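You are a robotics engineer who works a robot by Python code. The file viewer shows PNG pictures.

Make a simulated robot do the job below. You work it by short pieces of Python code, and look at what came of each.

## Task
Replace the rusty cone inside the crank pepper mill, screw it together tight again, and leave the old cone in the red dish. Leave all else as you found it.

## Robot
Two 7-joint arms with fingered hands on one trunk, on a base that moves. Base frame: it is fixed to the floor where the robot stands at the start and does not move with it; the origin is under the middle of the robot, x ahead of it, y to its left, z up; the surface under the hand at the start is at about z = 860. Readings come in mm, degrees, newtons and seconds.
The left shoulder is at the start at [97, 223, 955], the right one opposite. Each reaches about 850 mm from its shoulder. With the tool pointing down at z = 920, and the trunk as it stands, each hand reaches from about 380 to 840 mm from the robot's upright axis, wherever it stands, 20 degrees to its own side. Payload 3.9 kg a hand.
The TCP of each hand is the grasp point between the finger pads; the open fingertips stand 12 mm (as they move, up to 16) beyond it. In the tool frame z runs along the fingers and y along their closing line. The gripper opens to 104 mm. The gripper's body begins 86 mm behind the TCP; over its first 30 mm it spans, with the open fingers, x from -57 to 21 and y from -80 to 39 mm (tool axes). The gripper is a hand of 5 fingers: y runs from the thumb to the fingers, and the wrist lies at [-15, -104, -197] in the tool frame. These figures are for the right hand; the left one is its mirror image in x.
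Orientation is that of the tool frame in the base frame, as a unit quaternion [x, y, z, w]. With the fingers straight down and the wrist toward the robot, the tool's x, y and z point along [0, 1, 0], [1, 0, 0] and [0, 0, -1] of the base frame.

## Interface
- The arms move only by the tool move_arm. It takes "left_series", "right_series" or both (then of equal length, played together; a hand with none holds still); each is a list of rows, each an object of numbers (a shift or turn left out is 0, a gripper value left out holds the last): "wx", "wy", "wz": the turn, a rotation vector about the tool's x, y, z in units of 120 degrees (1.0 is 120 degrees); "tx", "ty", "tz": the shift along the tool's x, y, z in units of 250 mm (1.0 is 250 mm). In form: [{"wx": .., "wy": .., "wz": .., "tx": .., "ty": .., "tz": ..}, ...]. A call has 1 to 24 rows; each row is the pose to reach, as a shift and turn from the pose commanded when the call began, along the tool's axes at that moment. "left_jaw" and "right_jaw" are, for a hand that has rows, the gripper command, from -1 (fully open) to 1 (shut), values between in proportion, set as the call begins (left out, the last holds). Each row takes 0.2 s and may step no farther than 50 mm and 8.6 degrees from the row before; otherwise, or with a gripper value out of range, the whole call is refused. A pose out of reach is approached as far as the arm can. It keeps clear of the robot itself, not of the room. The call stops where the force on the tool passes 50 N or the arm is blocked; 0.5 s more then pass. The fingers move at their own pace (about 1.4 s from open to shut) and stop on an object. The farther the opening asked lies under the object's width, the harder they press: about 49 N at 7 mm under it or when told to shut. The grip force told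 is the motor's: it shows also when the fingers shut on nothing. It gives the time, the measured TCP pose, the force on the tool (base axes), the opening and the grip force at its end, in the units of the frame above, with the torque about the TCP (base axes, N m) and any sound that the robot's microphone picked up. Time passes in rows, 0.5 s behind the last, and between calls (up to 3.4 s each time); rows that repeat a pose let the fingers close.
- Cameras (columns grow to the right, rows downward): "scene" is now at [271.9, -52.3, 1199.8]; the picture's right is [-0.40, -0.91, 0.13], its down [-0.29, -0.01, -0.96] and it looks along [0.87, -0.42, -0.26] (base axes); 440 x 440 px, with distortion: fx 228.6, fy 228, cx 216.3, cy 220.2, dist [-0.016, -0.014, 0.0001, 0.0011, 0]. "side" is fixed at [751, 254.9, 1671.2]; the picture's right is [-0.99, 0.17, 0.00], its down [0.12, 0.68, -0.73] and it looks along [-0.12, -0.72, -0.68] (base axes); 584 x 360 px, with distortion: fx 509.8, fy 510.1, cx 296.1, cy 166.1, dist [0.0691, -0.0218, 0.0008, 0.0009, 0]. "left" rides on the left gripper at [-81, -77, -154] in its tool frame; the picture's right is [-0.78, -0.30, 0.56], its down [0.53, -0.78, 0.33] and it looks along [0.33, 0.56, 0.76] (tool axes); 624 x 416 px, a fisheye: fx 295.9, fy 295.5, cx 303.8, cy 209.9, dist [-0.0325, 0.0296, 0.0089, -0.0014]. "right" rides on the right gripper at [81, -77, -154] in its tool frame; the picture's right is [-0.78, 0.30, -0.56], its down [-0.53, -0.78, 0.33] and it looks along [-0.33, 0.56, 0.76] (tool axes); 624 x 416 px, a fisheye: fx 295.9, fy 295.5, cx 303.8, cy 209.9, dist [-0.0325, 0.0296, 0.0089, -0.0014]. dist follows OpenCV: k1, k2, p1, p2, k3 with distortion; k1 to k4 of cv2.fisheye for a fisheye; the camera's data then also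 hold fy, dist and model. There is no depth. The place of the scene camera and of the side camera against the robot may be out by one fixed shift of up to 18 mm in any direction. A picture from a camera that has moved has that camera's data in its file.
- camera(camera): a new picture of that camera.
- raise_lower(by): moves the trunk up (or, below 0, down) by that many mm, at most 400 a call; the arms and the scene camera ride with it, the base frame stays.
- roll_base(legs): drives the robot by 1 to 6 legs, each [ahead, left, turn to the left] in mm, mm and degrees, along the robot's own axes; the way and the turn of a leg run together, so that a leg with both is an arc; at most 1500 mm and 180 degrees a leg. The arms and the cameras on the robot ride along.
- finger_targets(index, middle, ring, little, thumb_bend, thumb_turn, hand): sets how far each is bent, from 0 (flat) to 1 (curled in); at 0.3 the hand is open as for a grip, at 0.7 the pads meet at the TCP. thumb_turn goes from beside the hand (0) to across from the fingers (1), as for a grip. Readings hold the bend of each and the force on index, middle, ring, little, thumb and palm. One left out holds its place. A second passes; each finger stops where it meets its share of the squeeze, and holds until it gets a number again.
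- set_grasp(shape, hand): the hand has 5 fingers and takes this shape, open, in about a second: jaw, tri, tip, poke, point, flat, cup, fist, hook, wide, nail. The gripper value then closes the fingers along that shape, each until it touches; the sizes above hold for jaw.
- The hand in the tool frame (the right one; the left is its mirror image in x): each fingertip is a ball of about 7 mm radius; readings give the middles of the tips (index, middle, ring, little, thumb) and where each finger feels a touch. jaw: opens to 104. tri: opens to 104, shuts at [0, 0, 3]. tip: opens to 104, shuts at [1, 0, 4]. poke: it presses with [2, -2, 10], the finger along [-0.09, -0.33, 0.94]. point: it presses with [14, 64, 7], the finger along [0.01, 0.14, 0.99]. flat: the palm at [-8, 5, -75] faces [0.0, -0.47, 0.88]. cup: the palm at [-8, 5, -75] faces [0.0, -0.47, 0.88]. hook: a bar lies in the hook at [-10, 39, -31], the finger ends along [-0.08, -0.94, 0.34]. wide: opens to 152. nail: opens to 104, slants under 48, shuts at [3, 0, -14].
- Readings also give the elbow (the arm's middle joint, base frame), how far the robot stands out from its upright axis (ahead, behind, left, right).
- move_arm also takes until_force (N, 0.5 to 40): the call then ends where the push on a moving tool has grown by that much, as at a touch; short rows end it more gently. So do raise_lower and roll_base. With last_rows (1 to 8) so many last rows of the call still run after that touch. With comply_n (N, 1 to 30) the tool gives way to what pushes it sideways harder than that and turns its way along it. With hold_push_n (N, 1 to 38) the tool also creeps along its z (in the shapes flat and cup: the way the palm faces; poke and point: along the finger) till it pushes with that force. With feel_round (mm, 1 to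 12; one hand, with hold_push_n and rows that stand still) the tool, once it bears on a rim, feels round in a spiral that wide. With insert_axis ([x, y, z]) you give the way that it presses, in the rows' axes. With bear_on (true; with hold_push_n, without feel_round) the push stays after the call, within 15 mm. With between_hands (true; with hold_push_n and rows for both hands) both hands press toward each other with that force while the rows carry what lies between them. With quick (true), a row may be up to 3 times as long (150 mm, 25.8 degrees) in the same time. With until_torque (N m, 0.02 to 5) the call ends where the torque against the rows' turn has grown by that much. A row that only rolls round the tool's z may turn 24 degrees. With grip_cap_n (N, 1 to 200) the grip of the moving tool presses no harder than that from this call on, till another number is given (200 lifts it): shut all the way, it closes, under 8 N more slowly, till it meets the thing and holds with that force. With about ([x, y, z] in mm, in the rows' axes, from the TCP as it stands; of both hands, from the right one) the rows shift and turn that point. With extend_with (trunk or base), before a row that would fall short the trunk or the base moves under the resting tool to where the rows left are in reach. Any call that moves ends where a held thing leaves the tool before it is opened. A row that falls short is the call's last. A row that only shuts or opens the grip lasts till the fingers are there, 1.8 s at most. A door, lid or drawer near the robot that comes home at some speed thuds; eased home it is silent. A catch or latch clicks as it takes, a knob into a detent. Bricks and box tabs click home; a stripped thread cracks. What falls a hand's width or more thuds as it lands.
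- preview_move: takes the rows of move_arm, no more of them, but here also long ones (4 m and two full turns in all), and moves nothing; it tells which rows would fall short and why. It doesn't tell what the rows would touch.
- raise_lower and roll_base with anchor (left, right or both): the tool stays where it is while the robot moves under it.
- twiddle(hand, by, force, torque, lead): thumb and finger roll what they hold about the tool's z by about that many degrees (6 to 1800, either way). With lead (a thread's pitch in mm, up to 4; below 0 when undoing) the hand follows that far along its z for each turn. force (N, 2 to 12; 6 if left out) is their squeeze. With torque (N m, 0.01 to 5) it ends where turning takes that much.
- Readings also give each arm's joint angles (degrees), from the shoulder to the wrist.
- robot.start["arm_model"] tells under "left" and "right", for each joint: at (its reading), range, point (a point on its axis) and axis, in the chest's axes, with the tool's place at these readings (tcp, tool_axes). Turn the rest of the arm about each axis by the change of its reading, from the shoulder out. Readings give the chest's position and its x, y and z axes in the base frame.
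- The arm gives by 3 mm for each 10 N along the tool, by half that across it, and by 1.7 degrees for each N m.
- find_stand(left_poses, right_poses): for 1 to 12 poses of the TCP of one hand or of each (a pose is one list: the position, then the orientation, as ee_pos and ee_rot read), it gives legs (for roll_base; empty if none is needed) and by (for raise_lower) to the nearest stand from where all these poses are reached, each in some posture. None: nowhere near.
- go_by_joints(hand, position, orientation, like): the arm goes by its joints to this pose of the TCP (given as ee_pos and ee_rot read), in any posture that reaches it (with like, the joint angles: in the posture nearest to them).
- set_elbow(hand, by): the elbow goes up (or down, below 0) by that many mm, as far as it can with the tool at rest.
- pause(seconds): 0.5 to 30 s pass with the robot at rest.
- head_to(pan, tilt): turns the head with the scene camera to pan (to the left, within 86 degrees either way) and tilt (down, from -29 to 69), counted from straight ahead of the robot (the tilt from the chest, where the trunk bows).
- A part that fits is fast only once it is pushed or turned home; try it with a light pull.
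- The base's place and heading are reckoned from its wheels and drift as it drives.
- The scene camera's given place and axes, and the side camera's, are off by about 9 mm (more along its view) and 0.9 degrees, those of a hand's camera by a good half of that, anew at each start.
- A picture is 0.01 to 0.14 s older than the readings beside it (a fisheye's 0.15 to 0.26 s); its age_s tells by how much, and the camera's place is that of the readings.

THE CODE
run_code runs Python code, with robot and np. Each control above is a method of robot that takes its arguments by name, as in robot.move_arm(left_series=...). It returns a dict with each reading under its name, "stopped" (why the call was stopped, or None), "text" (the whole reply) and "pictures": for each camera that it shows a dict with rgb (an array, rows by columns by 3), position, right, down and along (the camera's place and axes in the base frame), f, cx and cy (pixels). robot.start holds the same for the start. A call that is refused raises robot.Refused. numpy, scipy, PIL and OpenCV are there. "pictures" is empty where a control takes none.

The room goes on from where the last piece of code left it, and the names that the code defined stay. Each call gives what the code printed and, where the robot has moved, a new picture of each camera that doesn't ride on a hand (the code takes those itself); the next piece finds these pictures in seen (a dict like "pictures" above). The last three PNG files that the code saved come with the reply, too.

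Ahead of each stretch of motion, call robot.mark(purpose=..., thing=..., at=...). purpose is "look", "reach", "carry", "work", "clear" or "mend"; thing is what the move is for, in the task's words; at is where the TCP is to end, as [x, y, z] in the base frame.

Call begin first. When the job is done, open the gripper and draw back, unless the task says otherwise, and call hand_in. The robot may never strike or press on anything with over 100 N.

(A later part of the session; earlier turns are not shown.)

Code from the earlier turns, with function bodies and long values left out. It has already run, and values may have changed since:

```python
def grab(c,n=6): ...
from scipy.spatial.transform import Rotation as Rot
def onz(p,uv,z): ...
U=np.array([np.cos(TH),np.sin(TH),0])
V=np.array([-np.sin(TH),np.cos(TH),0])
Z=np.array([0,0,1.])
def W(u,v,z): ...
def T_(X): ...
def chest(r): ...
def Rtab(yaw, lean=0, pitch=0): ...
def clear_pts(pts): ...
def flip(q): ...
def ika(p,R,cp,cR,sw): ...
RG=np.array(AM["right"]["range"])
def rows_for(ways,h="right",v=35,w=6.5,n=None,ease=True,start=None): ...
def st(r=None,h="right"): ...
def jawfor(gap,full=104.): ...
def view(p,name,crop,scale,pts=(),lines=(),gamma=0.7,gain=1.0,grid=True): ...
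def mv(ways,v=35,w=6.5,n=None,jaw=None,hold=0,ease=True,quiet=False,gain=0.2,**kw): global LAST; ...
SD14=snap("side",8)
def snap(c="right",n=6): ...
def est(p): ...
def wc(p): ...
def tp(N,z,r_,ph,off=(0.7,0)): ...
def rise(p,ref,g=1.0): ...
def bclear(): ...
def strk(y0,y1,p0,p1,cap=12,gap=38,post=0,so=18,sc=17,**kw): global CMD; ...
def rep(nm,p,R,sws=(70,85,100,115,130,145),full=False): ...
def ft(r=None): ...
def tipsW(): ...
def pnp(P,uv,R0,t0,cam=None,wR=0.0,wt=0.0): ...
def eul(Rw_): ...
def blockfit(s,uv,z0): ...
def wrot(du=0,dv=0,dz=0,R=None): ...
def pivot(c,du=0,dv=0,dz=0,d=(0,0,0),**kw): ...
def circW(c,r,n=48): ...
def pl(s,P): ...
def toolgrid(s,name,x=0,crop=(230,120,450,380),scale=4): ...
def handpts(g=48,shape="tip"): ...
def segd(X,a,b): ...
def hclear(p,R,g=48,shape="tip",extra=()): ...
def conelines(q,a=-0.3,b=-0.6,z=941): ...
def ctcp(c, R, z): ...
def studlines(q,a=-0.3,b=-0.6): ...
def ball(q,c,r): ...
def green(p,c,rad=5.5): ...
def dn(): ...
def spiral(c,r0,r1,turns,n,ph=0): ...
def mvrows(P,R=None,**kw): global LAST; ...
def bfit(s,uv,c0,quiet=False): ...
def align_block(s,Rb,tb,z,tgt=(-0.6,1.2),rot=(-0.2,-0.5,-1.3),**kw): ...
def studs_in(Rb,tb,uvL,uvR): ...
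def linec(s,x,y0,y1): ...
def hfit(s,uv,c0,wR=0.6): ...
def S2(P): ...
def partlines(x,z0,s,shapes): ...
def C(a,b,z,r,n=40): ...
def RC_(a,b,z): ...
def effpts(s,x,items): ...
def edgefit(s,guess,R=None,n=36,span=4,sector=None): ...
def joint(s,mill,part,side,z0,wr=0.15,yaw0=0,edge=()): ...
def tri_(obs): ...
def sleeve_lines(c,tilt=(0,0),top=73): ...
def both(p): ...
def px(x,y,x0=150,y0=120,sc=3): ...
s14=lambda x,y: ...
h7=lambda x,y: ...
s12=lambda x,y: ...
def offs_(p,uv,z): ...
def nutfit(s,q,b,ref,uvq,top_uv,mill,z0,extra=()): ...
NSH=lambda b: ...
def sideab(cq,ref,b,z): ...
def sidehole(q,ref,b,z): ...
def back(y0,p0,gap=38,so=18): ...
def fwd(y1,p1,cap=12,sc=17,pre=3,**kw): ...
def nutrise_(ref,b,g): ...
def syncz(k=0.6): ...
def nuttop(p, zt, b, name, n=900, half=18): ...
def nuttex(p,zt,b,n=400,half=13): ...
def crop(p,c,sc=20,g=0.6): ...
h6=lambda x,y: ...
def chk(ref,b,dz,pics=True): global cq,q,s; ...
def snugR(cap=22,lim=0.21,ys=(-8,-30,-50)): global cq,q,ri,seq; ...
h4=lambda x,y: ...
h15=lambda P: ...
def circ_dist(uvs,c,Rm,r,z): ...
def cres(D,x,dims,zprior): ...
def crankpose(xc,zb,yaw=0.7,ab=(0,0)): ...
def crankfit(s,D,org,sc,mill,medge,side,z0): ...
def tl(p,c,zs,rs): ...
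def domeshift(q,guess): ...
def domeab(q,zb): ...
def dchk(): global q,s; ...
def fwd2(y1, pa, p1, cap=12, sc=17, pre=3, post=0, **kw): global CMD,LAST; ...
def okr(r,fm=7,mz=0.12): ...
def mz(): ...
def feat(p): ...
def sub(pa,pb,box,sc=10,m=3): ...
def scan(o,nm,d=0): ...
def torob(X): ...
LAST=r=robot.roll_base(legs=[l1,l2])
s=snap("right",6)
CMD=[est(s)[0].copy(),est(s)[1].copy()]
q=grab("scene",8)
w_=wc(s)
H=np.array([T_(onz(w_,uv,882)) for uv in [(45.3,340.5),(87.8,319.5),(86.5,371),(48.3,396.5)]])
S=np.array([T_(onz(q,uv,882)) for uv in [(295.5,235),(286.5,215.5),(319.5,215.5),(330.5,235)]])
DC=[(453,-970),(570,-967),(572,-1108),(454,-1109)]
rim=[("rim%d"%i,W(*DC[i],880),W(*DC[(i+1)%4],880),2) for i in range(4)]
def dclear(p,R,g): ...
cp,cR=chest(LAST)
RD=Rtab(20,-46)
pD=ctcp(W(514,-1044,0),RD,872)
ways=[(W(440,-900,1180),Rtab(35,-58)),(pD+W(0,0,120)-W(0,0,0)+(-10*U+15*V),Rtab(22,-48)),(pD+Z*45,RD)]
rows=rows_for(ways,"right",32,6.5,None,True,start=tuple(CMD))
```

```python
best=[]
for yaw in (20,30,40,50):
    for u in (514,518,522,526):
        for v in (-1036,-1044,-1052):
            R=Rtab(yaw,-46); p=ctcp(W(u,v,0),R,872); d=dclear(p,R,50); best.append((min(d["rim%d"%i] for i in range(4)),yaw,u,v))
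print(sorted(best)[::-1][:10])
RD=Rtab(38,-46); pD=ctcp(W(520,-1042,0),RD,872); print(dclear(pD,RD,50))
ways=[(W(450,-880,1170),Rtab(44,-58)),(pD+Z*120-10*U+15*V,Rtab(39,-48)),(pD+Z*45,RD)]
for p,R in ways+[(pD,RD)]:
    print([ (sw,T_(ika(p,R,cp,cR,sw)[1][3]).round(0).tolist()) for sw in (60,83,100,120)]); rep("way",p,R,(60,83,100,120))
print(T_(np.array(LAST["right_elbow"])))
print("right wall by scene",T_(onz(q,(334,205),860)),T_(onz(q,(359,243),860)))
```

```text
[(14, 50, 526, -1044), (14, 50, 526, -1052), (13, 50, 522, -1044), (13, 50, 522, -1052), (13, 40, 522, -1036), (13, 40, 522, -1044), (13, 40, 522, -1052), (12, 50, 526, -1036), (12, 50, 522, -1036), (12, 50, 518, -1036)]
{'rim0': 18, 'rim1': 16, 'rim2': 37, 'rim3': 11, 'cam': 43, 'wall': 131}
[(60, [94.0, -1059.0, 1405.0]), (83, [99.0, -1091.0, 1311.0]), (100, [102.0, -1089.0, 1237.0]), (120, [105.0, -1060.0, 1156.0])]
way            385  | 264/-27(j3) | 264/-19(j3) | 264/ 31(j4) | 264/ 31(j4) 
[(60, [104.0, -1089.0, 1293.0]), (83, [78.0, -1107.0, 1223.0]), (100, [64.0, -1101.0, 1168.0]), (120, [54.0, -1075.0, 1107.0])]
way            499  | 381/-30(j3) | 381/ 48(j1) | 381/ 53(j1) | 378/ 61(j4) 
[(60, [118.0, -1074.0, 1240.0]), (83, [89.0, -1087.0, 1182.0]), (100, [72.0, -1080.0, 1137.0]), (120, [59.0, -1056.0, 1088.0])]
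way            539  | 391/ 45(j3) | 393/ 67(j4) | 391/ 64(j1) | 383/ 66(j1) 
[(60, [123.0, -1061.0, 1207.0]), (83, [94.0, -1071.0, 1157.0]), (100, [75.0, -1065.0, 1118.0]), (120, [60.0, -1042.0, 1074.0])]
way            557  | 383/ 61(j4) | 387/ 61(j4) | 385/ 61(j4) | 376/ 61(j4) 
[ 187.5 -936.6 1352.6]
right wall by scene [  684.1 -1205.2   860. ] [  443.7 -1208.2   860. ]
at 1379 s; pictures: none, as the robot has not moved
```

```python
print(LAST["stands out"])
RD=Rtab(34,-46); pD=ctcp(W(520,-1038,0),RD,872); print(dclear(pD,RD,48))
ways=[(W(470,-760,1150),Rtab(42,-58)),(W(540,-880,1020),Rtab(35,-52)),(W(530,-985,950),Rtab(34,-47)),(pD+Z*45,RD)]
rows=rows_for(ways,"right",32,6.5,None,True,start=tuple(CMD))
for k,row in enumerate(rows):
    p=CMD[0]+CMD[1]@np.array([row["tx"],row["ty"],row["tz"]])*250; R=CMD[1]@Rot.from_rotvec(np.array([row["wx"],row["wy"],row["wz"]])*120,degrees=True).as_matrix()
    o=[ika(p,R,cp,cR,sw) for sw in (70,85,100)]
    hc=hclear(p,R,36)
    print(k,T_(p).round(0),int(o[0][2]),[int(T_(x[1][3])[1]) for x in o],"brd",hc["board"],[int(clear_pts(x[1])) for x in o],"zmin",hc["zmin"],"j",[int(np.minimum(flip(x[0])-RG[:,0],RG[:,1]-flip(x[0])).min()) for x in o])
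print(robot.preview_move(right_series=rows)["text"])
```

```text
[524.0, 307.0, 543.0, 539.0]
{'rim0': 16, 'rim1': 15, 'rim2': 43, 'rim3': 11, 'cam': 43, 'wall': 130}
0 [ 334. -657. 1242.] 341 [-939, -941, -929] brd 98 [193, 193, 193] zmin 1224 j [21, 16, 9]
1 [ 356. -673. 1227.] 350 [-950, -956, -946] brd 78 [181, 181, 181] zmin 1211 j [21, 20, 13]
2 [ 378. -690. 1212.] 361 [-960, -967, -960] brd 63 [174, 174, 174] zmin 1198 j [18, 23, 16]
3 [ 400. -707. 1198.] 374 [-967, -977, -971] brd 57 [172, 172, 172] zmin 1185 j [16, 26, 20]
4 [ 422. -723. 1183.] 390 [-973, -984, -980] brd 61 [172, 172, 172] zmin 1172 j [15, 29, 24]
5 [ 444. -740. 1168.] 407 [-977, -989, -986] brd 75 [174, 174, 174] zmin 1158 j [14, 33, 27]
6 [ 466. -757. 1153.] 425 [-979, -992, -989] brd 95 [178, 178, 178] zmin 1143 j [15, 36, 31]
7 [ 479. -776. 1133.] 436 [-986, -1000, -998] brd 113 [182, 182, 182] zmin 1123 j [15, 39, 35]
8 [ 491. -795. 1112.] 446 [-994, -1007, -1006] brd 132 [189, 189, 189] zmin 1101 j [15, 43, 38]
9 [ 502. -815. 1090.] 457 [-1000, -1014, -1013] brd 153 [200, 200, 200] zmin 1080 j [17, 46, 42]
10 [ 514. -835. 1069.] 470 [-1005, -1018, -1017] brd 177 [215, 215, 215] zmin 1059 j [19, 50, 46]
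11 [ 525. -855. 1047.] 485 [-1008, -1021, -1020] brd 195 [233, 233, 233] zmin 1037 j [23, 53, 50]
12 [ 537. -874. 1026.] 501 [-1010, -1021, -1020] brd 215 [253, 253, 253] zmin 1016 j [27, 57, 54]
13 [ 538. -899. 1008.] 507 [-1020, -1031, -1029] brd 235 [272, 272, 272] zmin 997 j [30, 61, 58]
14 [ 536. -924.  990.] 510 [-1034, -1044, -1041] brd 256 [293, 293, 293] zmin 980 j [34, 64, 61]
15 [ 533. -950.  973.] 516 [-1045, -1054, -1051] brd 279 [316, 316, 315] zmin 963 j [40, 66, 65]
16 [ 531. -976.  956.] 523 [-1055, -1063, -1059] brd 303 [339, 339, 339] zmin 945 j [50, 68, 68]
17 [  526. -1003.   939.] 529 [-1065, -1071, -1066] brd 327 [361, 362, 361] zmin 929 j [62, 70, 70]
18 [  522. -1025.   926.] 535 [-1073, -1078, -1072] brd 347 [380, 381, 380] zmin 915 j [66, 69, 69]
19 [  519. -1036.   920.] 538 [-1076, -1080, -1074] brd 357 [389, 389, 388] zmin 909 j [66, 68, 68]
every row is in reach
right fingertips at the last pose, as now bent (base frame): [[575.0, -1026.0, 916.0], [543.0, -994.0, 966.0], [542.0, -1001.0, 983.0], [541.0, -1005.0, 994.0], [528.0, -1034.0, 917.0]]
at 1379 s; pictures: scene, side
```

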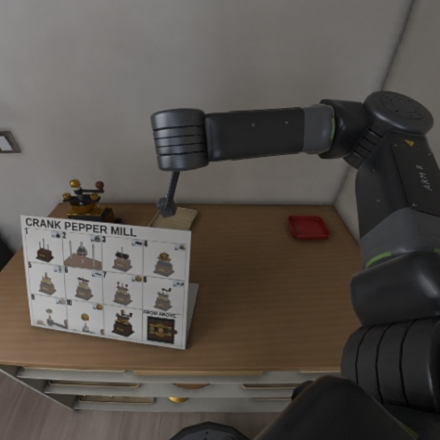

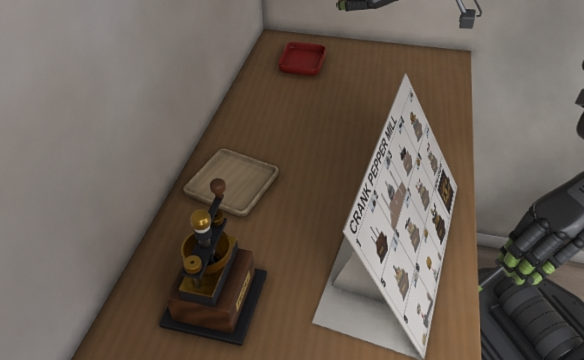

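```python
robot.mark(purpose="carry",thing="old cone",at=pD.tolist())
ways=[(W(460,-770,1190),Rtab(42,-58)),(W(535,-880,1025),Rtab(35,-52)),(W(530,-985,950),Rtab(34,-47)),(pD+Z*42,RD)]
r=mv(ways,v=31,hold=1)
s=snap("right",6); pe,Re=est(s); print(T_(pe),Rot.from_matrix(RD.T@Re).as_rotvec(degrees=True))
w_=wc(s); rect_=np.array([W(*DC[i%4],882) for i in range(5)]); L=[pl(w_,np.vstack([np.linspace(rect_[i],rect_[i+1],10) for i in range(4)]))]
view(s,"a.png",(120,100,420,416),3.4,gamma=0.7,lines=L)
```

```text
t 1384.7 stop: None | tcp [  520.7 -1036.4   917. ] F [-0.7 -0.4 -1.7] M [0.02, 0.01, -0.05] gap 32.4 grip 12.0 ff [10.1, 0.0, 0.0, 0.1, 9.9, 0.0]
   q [74.8, 80.4, -112.8, 71.1, 15.4, -27.6, 45.7] sw 59 board 389 elbow [  127.6 -1069.6  1243.3] chestz 1268.6
   >> right_touch: [[1.4, 18.5, 3.9], -, -, -, [1.0, -18.8, 3.7]]
   >> right joints allow a turn about the tool's z of: [120.0, 0.0]
[  520.4 -1036.6   916.6] [-0.2  0.  -0.1]
at 1385 s; pictures: scene, side, a.png
```

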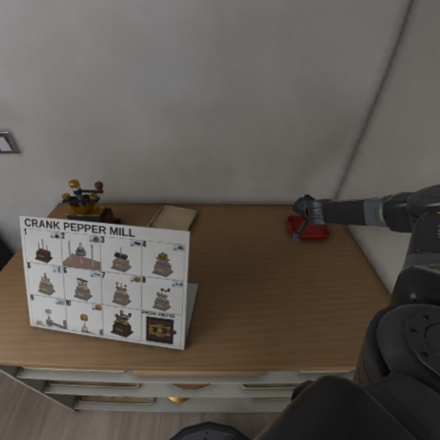

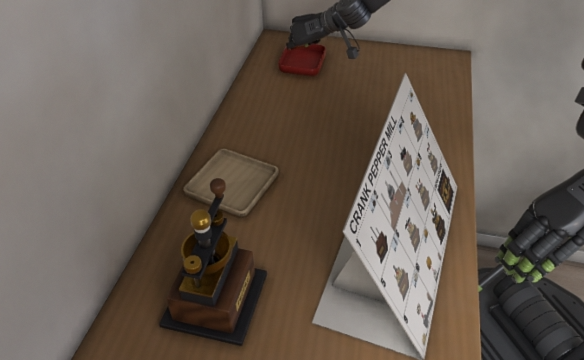

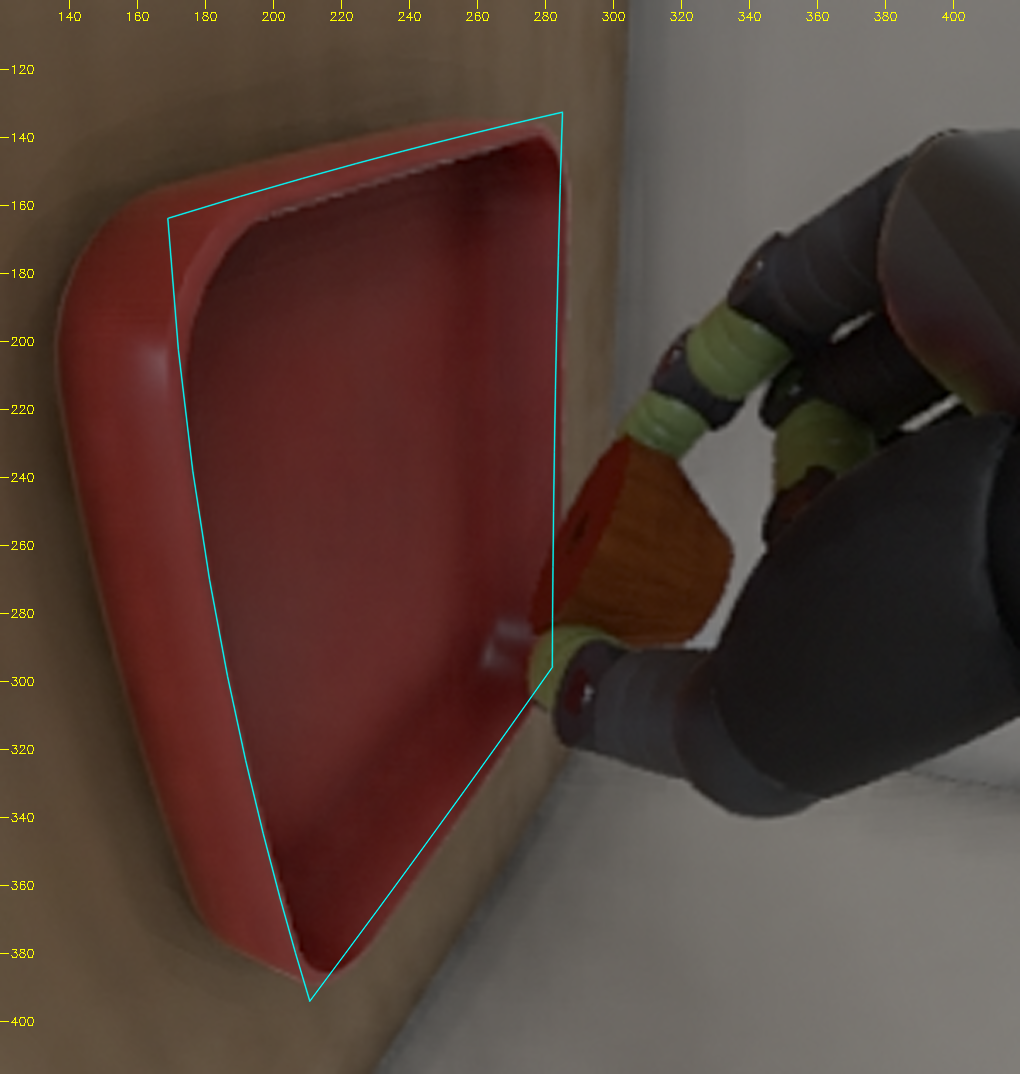

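```python
CMD[0]=CMD[0]+0.6*(pe-CMD[0])
hb=np.cos(np.radians(124))*U+np.sin(np.radians(124))*V
pA=ctcp(W(523,-1043,0),RD,880); pB=ctcp(W(523,-1043,0)+4*hb,RD,868)
r=mv([(pA,RD),(pB,RD)],v=5,ease=False,gain=0,until_force=3,hold=1)
s=snap("right",6); pe,Re=est(s); print(T_(pe+Re@np.array([0.4,-0.8,3.5])),T_(CMD[0]))
view(s,"a.png",(200,150,400,380),4.5,gamma=0.7)
```

```text
t 1387.5 stop: stopped in row 11 (right hand): the force on the tool changed by as much as was asked; the commanded pose now lies on the row's line, as far along as the tool got | tcp [  520.5 -1037.    875. ] F [0.3 0.8 0.3] M [-0.03, -0.03, 0.02] gap 32.4 grip 11.8 ff [10.8, 0.1, 0.1, 0.1, 10.6, 0.0]
   q [67.6, 75.0, -113.4, 64.4, 5.8, -25.2, 60.3] sw 52 board 381 elbow [  142.1 -1046.7  1225.2] chestz 1271.7
   >> right_touch: [[1.7, 19.1, 4.1], -, -, -, [-1.1, -18.4, 2.8]]
   >> right joints allow a turn about the tool's z of: [110.0, -10.0]
   >> stopped in row 11 (right hand): the force on the tool changed by as much as was asked; the commanded pose now lies on the row's line, as far along as the tool got
[  521.  -1038.8   872.5] [  520.5 -1037.    875. ]
at 1387 s; pictures: scene, side, a.png
```

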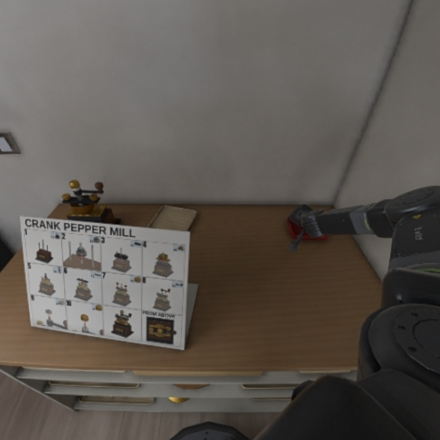

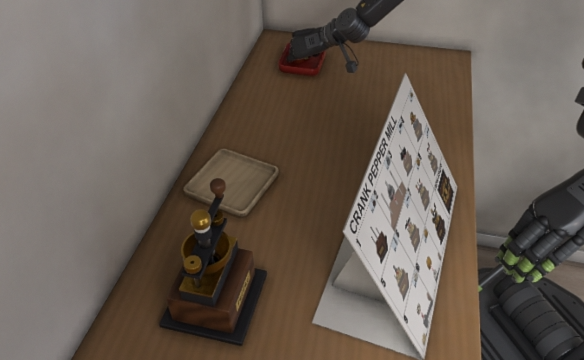

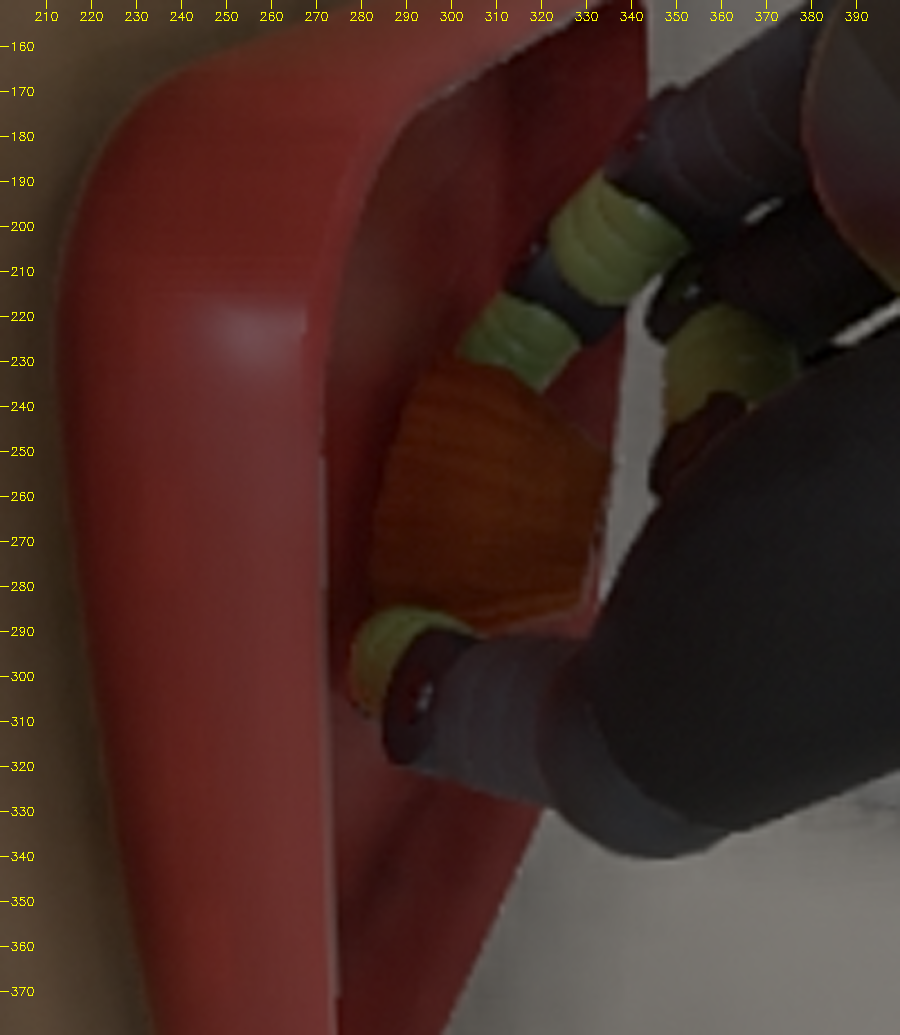

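```python
pE=W(470,-880,1060)
robot.mark(purpose="clear",thing="old cone",at=pE.tolist())
p0,R0=CMD
rows=[dict(tx=0.)]*4+rows_for([(p0+Z*40+hb*4,None)],"right",12,6.5,None,False,start=(p0,R0))
LAST=r=robot.move_arm(right_series=rows,right_jaw=jawfor(48)); CMD=[p0+Z*40+hb*4,R0]; st()
if r["stopped"] is None:
    r=mv([(W(515,-985,965),None),(pE,Rtab(36,-38))],v=32,jaw=-1,hold=1)
s=snap("right",6); view(s,"a.png",(0,0,624,416),2,gamma=0.7)
sd2=grab("side",12); view(sd2,"b.png",(268,30,338,85),14,gamma=0.8)
```

```text
t 1390.4 stop: None | tcp [  518.3 -1034.5   916. ] F [-0.5  0.6  0.7] M [0.01, -0.04, -0.04] gap 48.8 grip 0.2 ff [0.0, 0.0, 0.1, 0.1, 0.0, 0.0]
   q [74.5, 80.0, -113.3, 71.2, 14.2, -27.9, 47.4] sw 58 board 386 elbow [  127.1 -1065.7  1243. ] chestz 1271.7
   >> right joints allow a turn about the tool's z of: [120.0, 0.0]
t 1392.8 stop: None | tcp [ 471.6 -881.4 1058.4] F [ 0.1  0.9 -1.1] M [0.01, -0.01, 0.01] gap 96.4 grip 0.0 ff [0.1, 0.1, 0.1, 0.0, 0.1, 0.0]
   q [91.5, 83.1, -99.6, 98.1, 40.6, -58.1, 20.4] sw 84 board 272 elbow [  118.  -1075.5  1268.7] chestz 1271.7
   >> right joints allow a turn about the tool's z of: [160.0, -170.0]
at 1395 s; pictures: scene, side, a.png, b.png
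```

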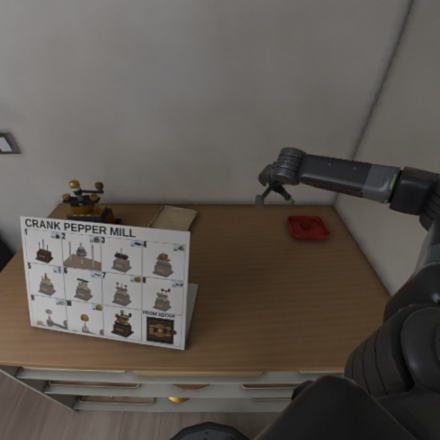

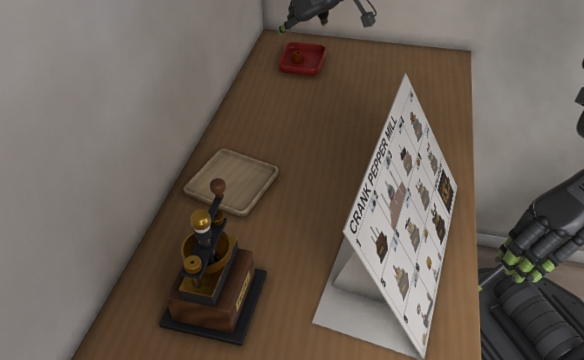

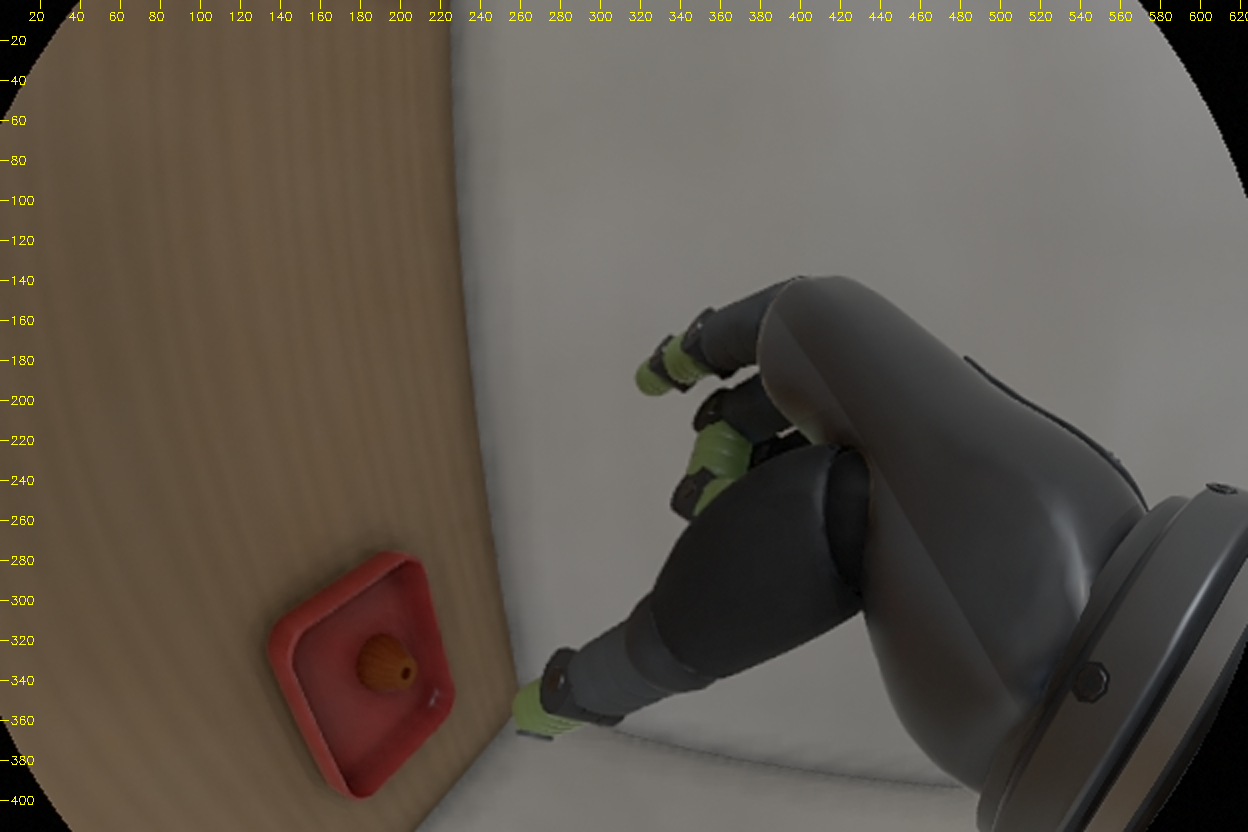

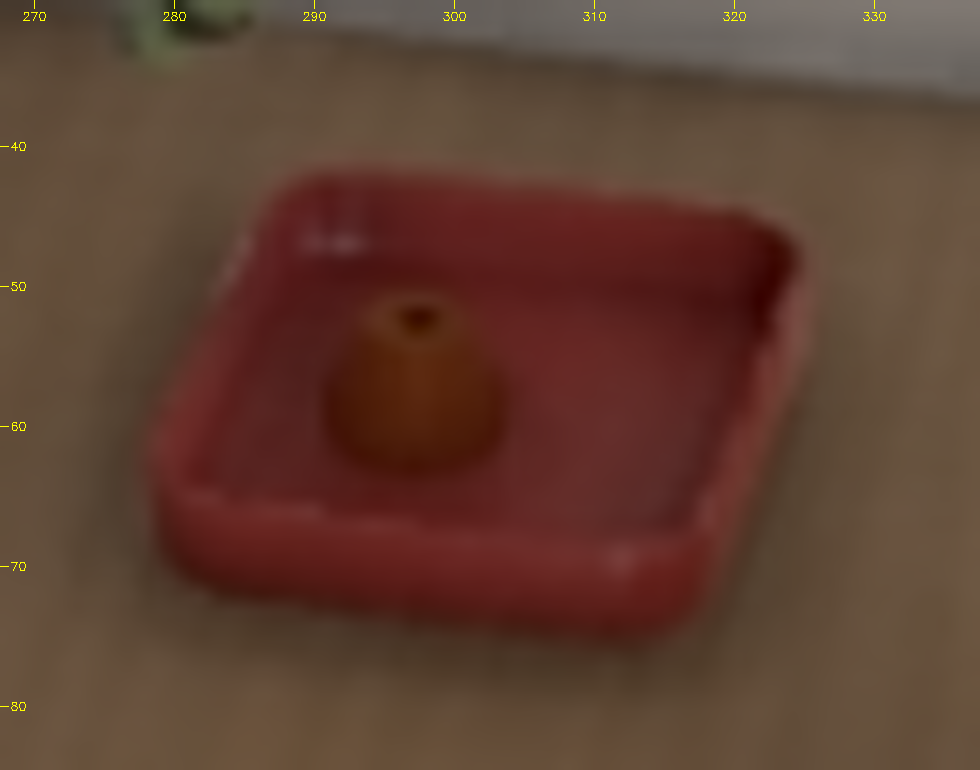

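```python
view(sd2,"a.png",(150,170,290,350),6,gamma=0.6); view(SD14,"b.png",(150,170,290,350),6,gamma=0.6)
for nm,b in dict(dome=(188,206,212,226),knob=(208,176,228,198),washer=(191,226,211,238),nutL=(181,253,204,278),nutR=(210,208,226,228),block=(177,284,218,308),plate=(155,315,250,348),tray=(225,195,275,222),dish=(275,60,330,78),board=(395,70,415,95)).items():
    print(nm,[round(float(x),2) for x in sub(SD14,sd2,b)])
q=grab("scene",10); view(q,"c.png",(40,165,140,235),10,gamma=0.6)
```

```text
dome [0.51, -0.35, 0.98]
knob [-0.41, -0.54, 0.99]
washer [0.38, -0.42, 0.99]
nutL [0.27, -0.51, 0.98]
nutR [0.44, -0.06, 0.95]
block [0.61, -0.64, 0.96]
plate [-0.05, -0.61, 0.99]
tray [0.01, 0.18, 0.98]
dish [0.06, 0.3, 0.84]
board [-0.07, -0.08, 1.0]
at 1397 s; pictures: a.png, b.png, c.png
```

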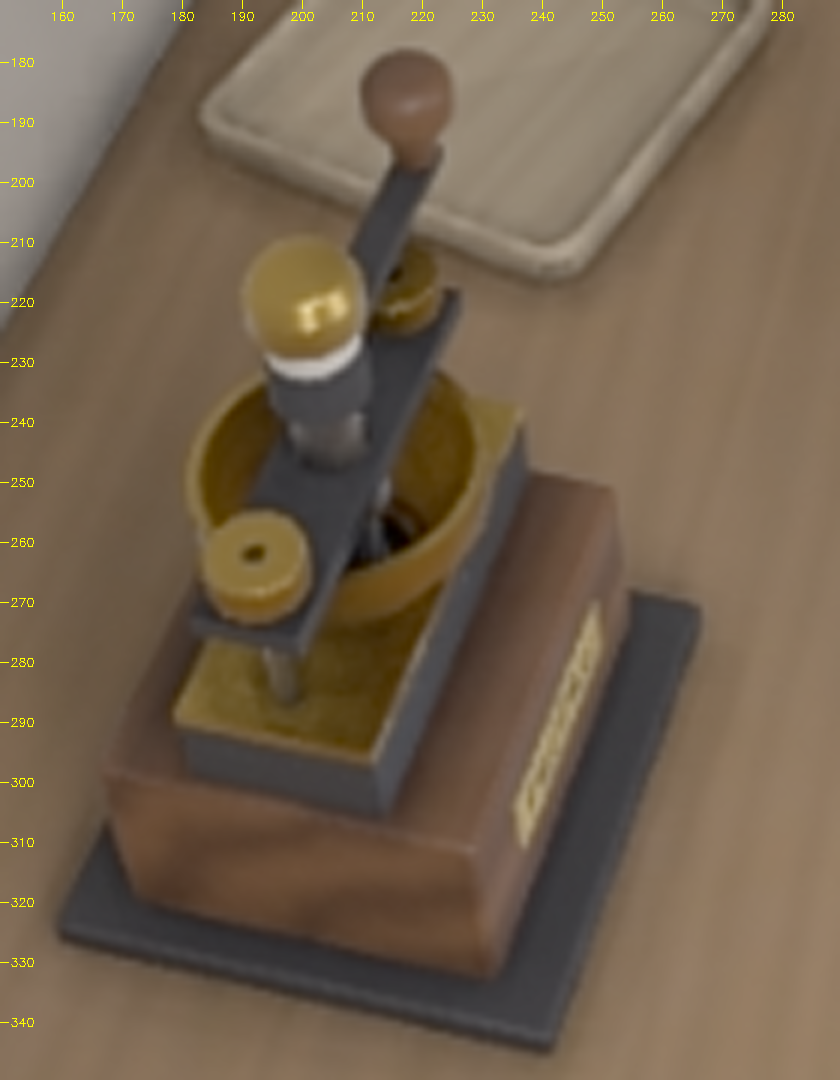

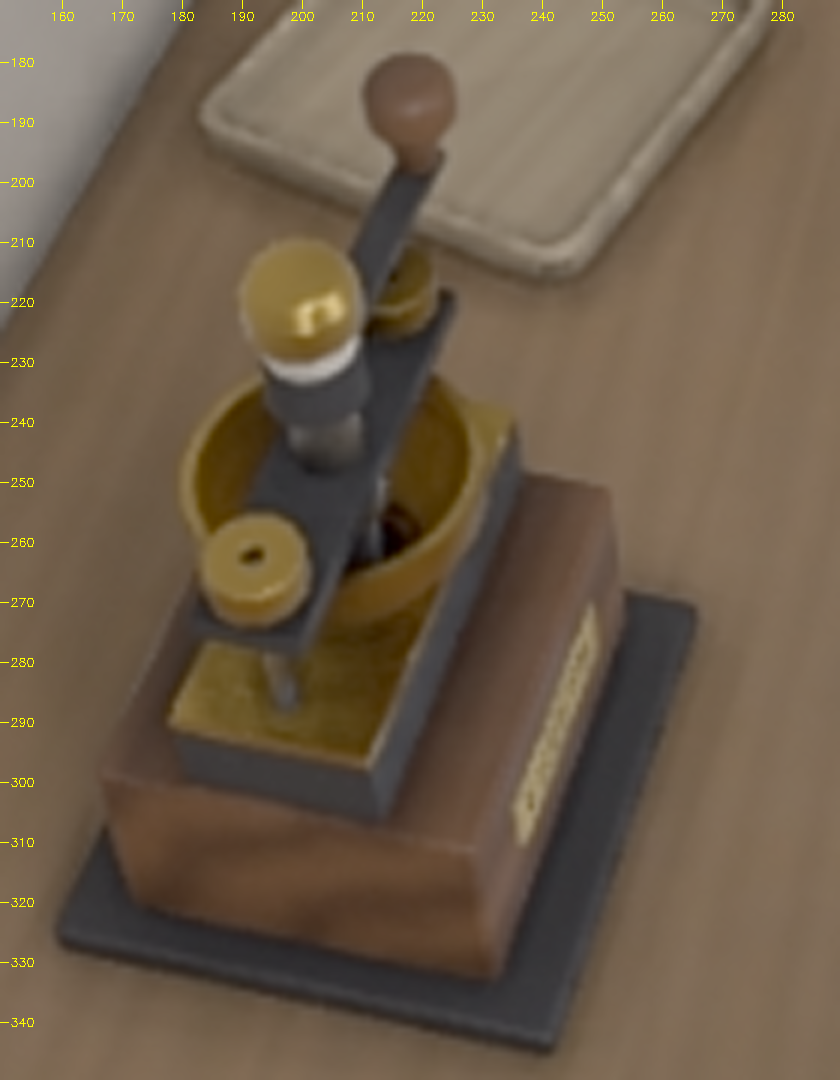

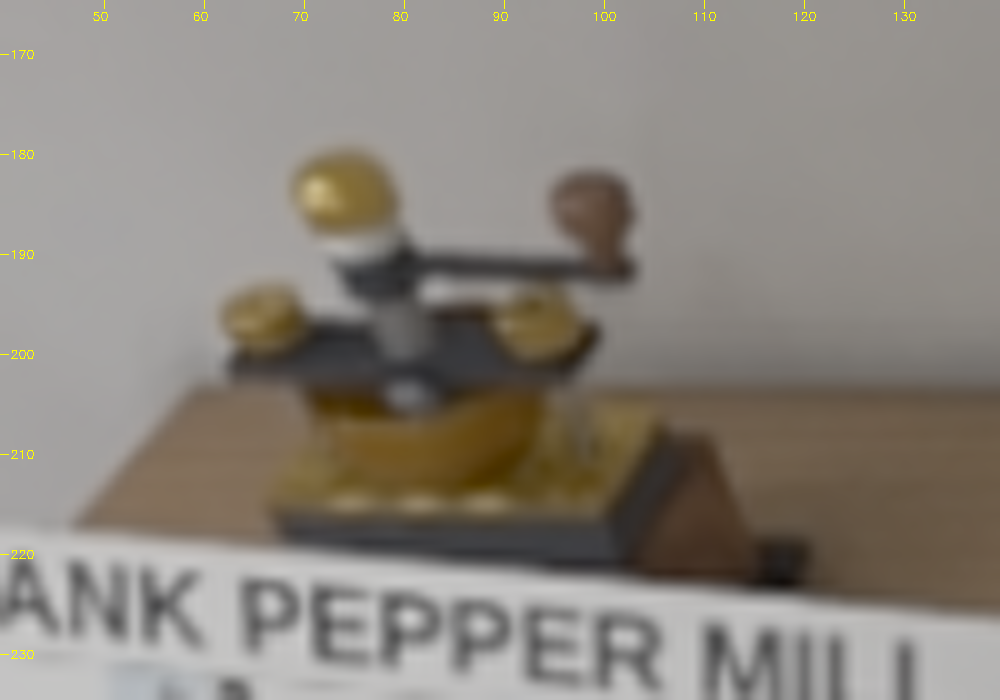

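Request:
hand_in()

```text
Handed in.
```

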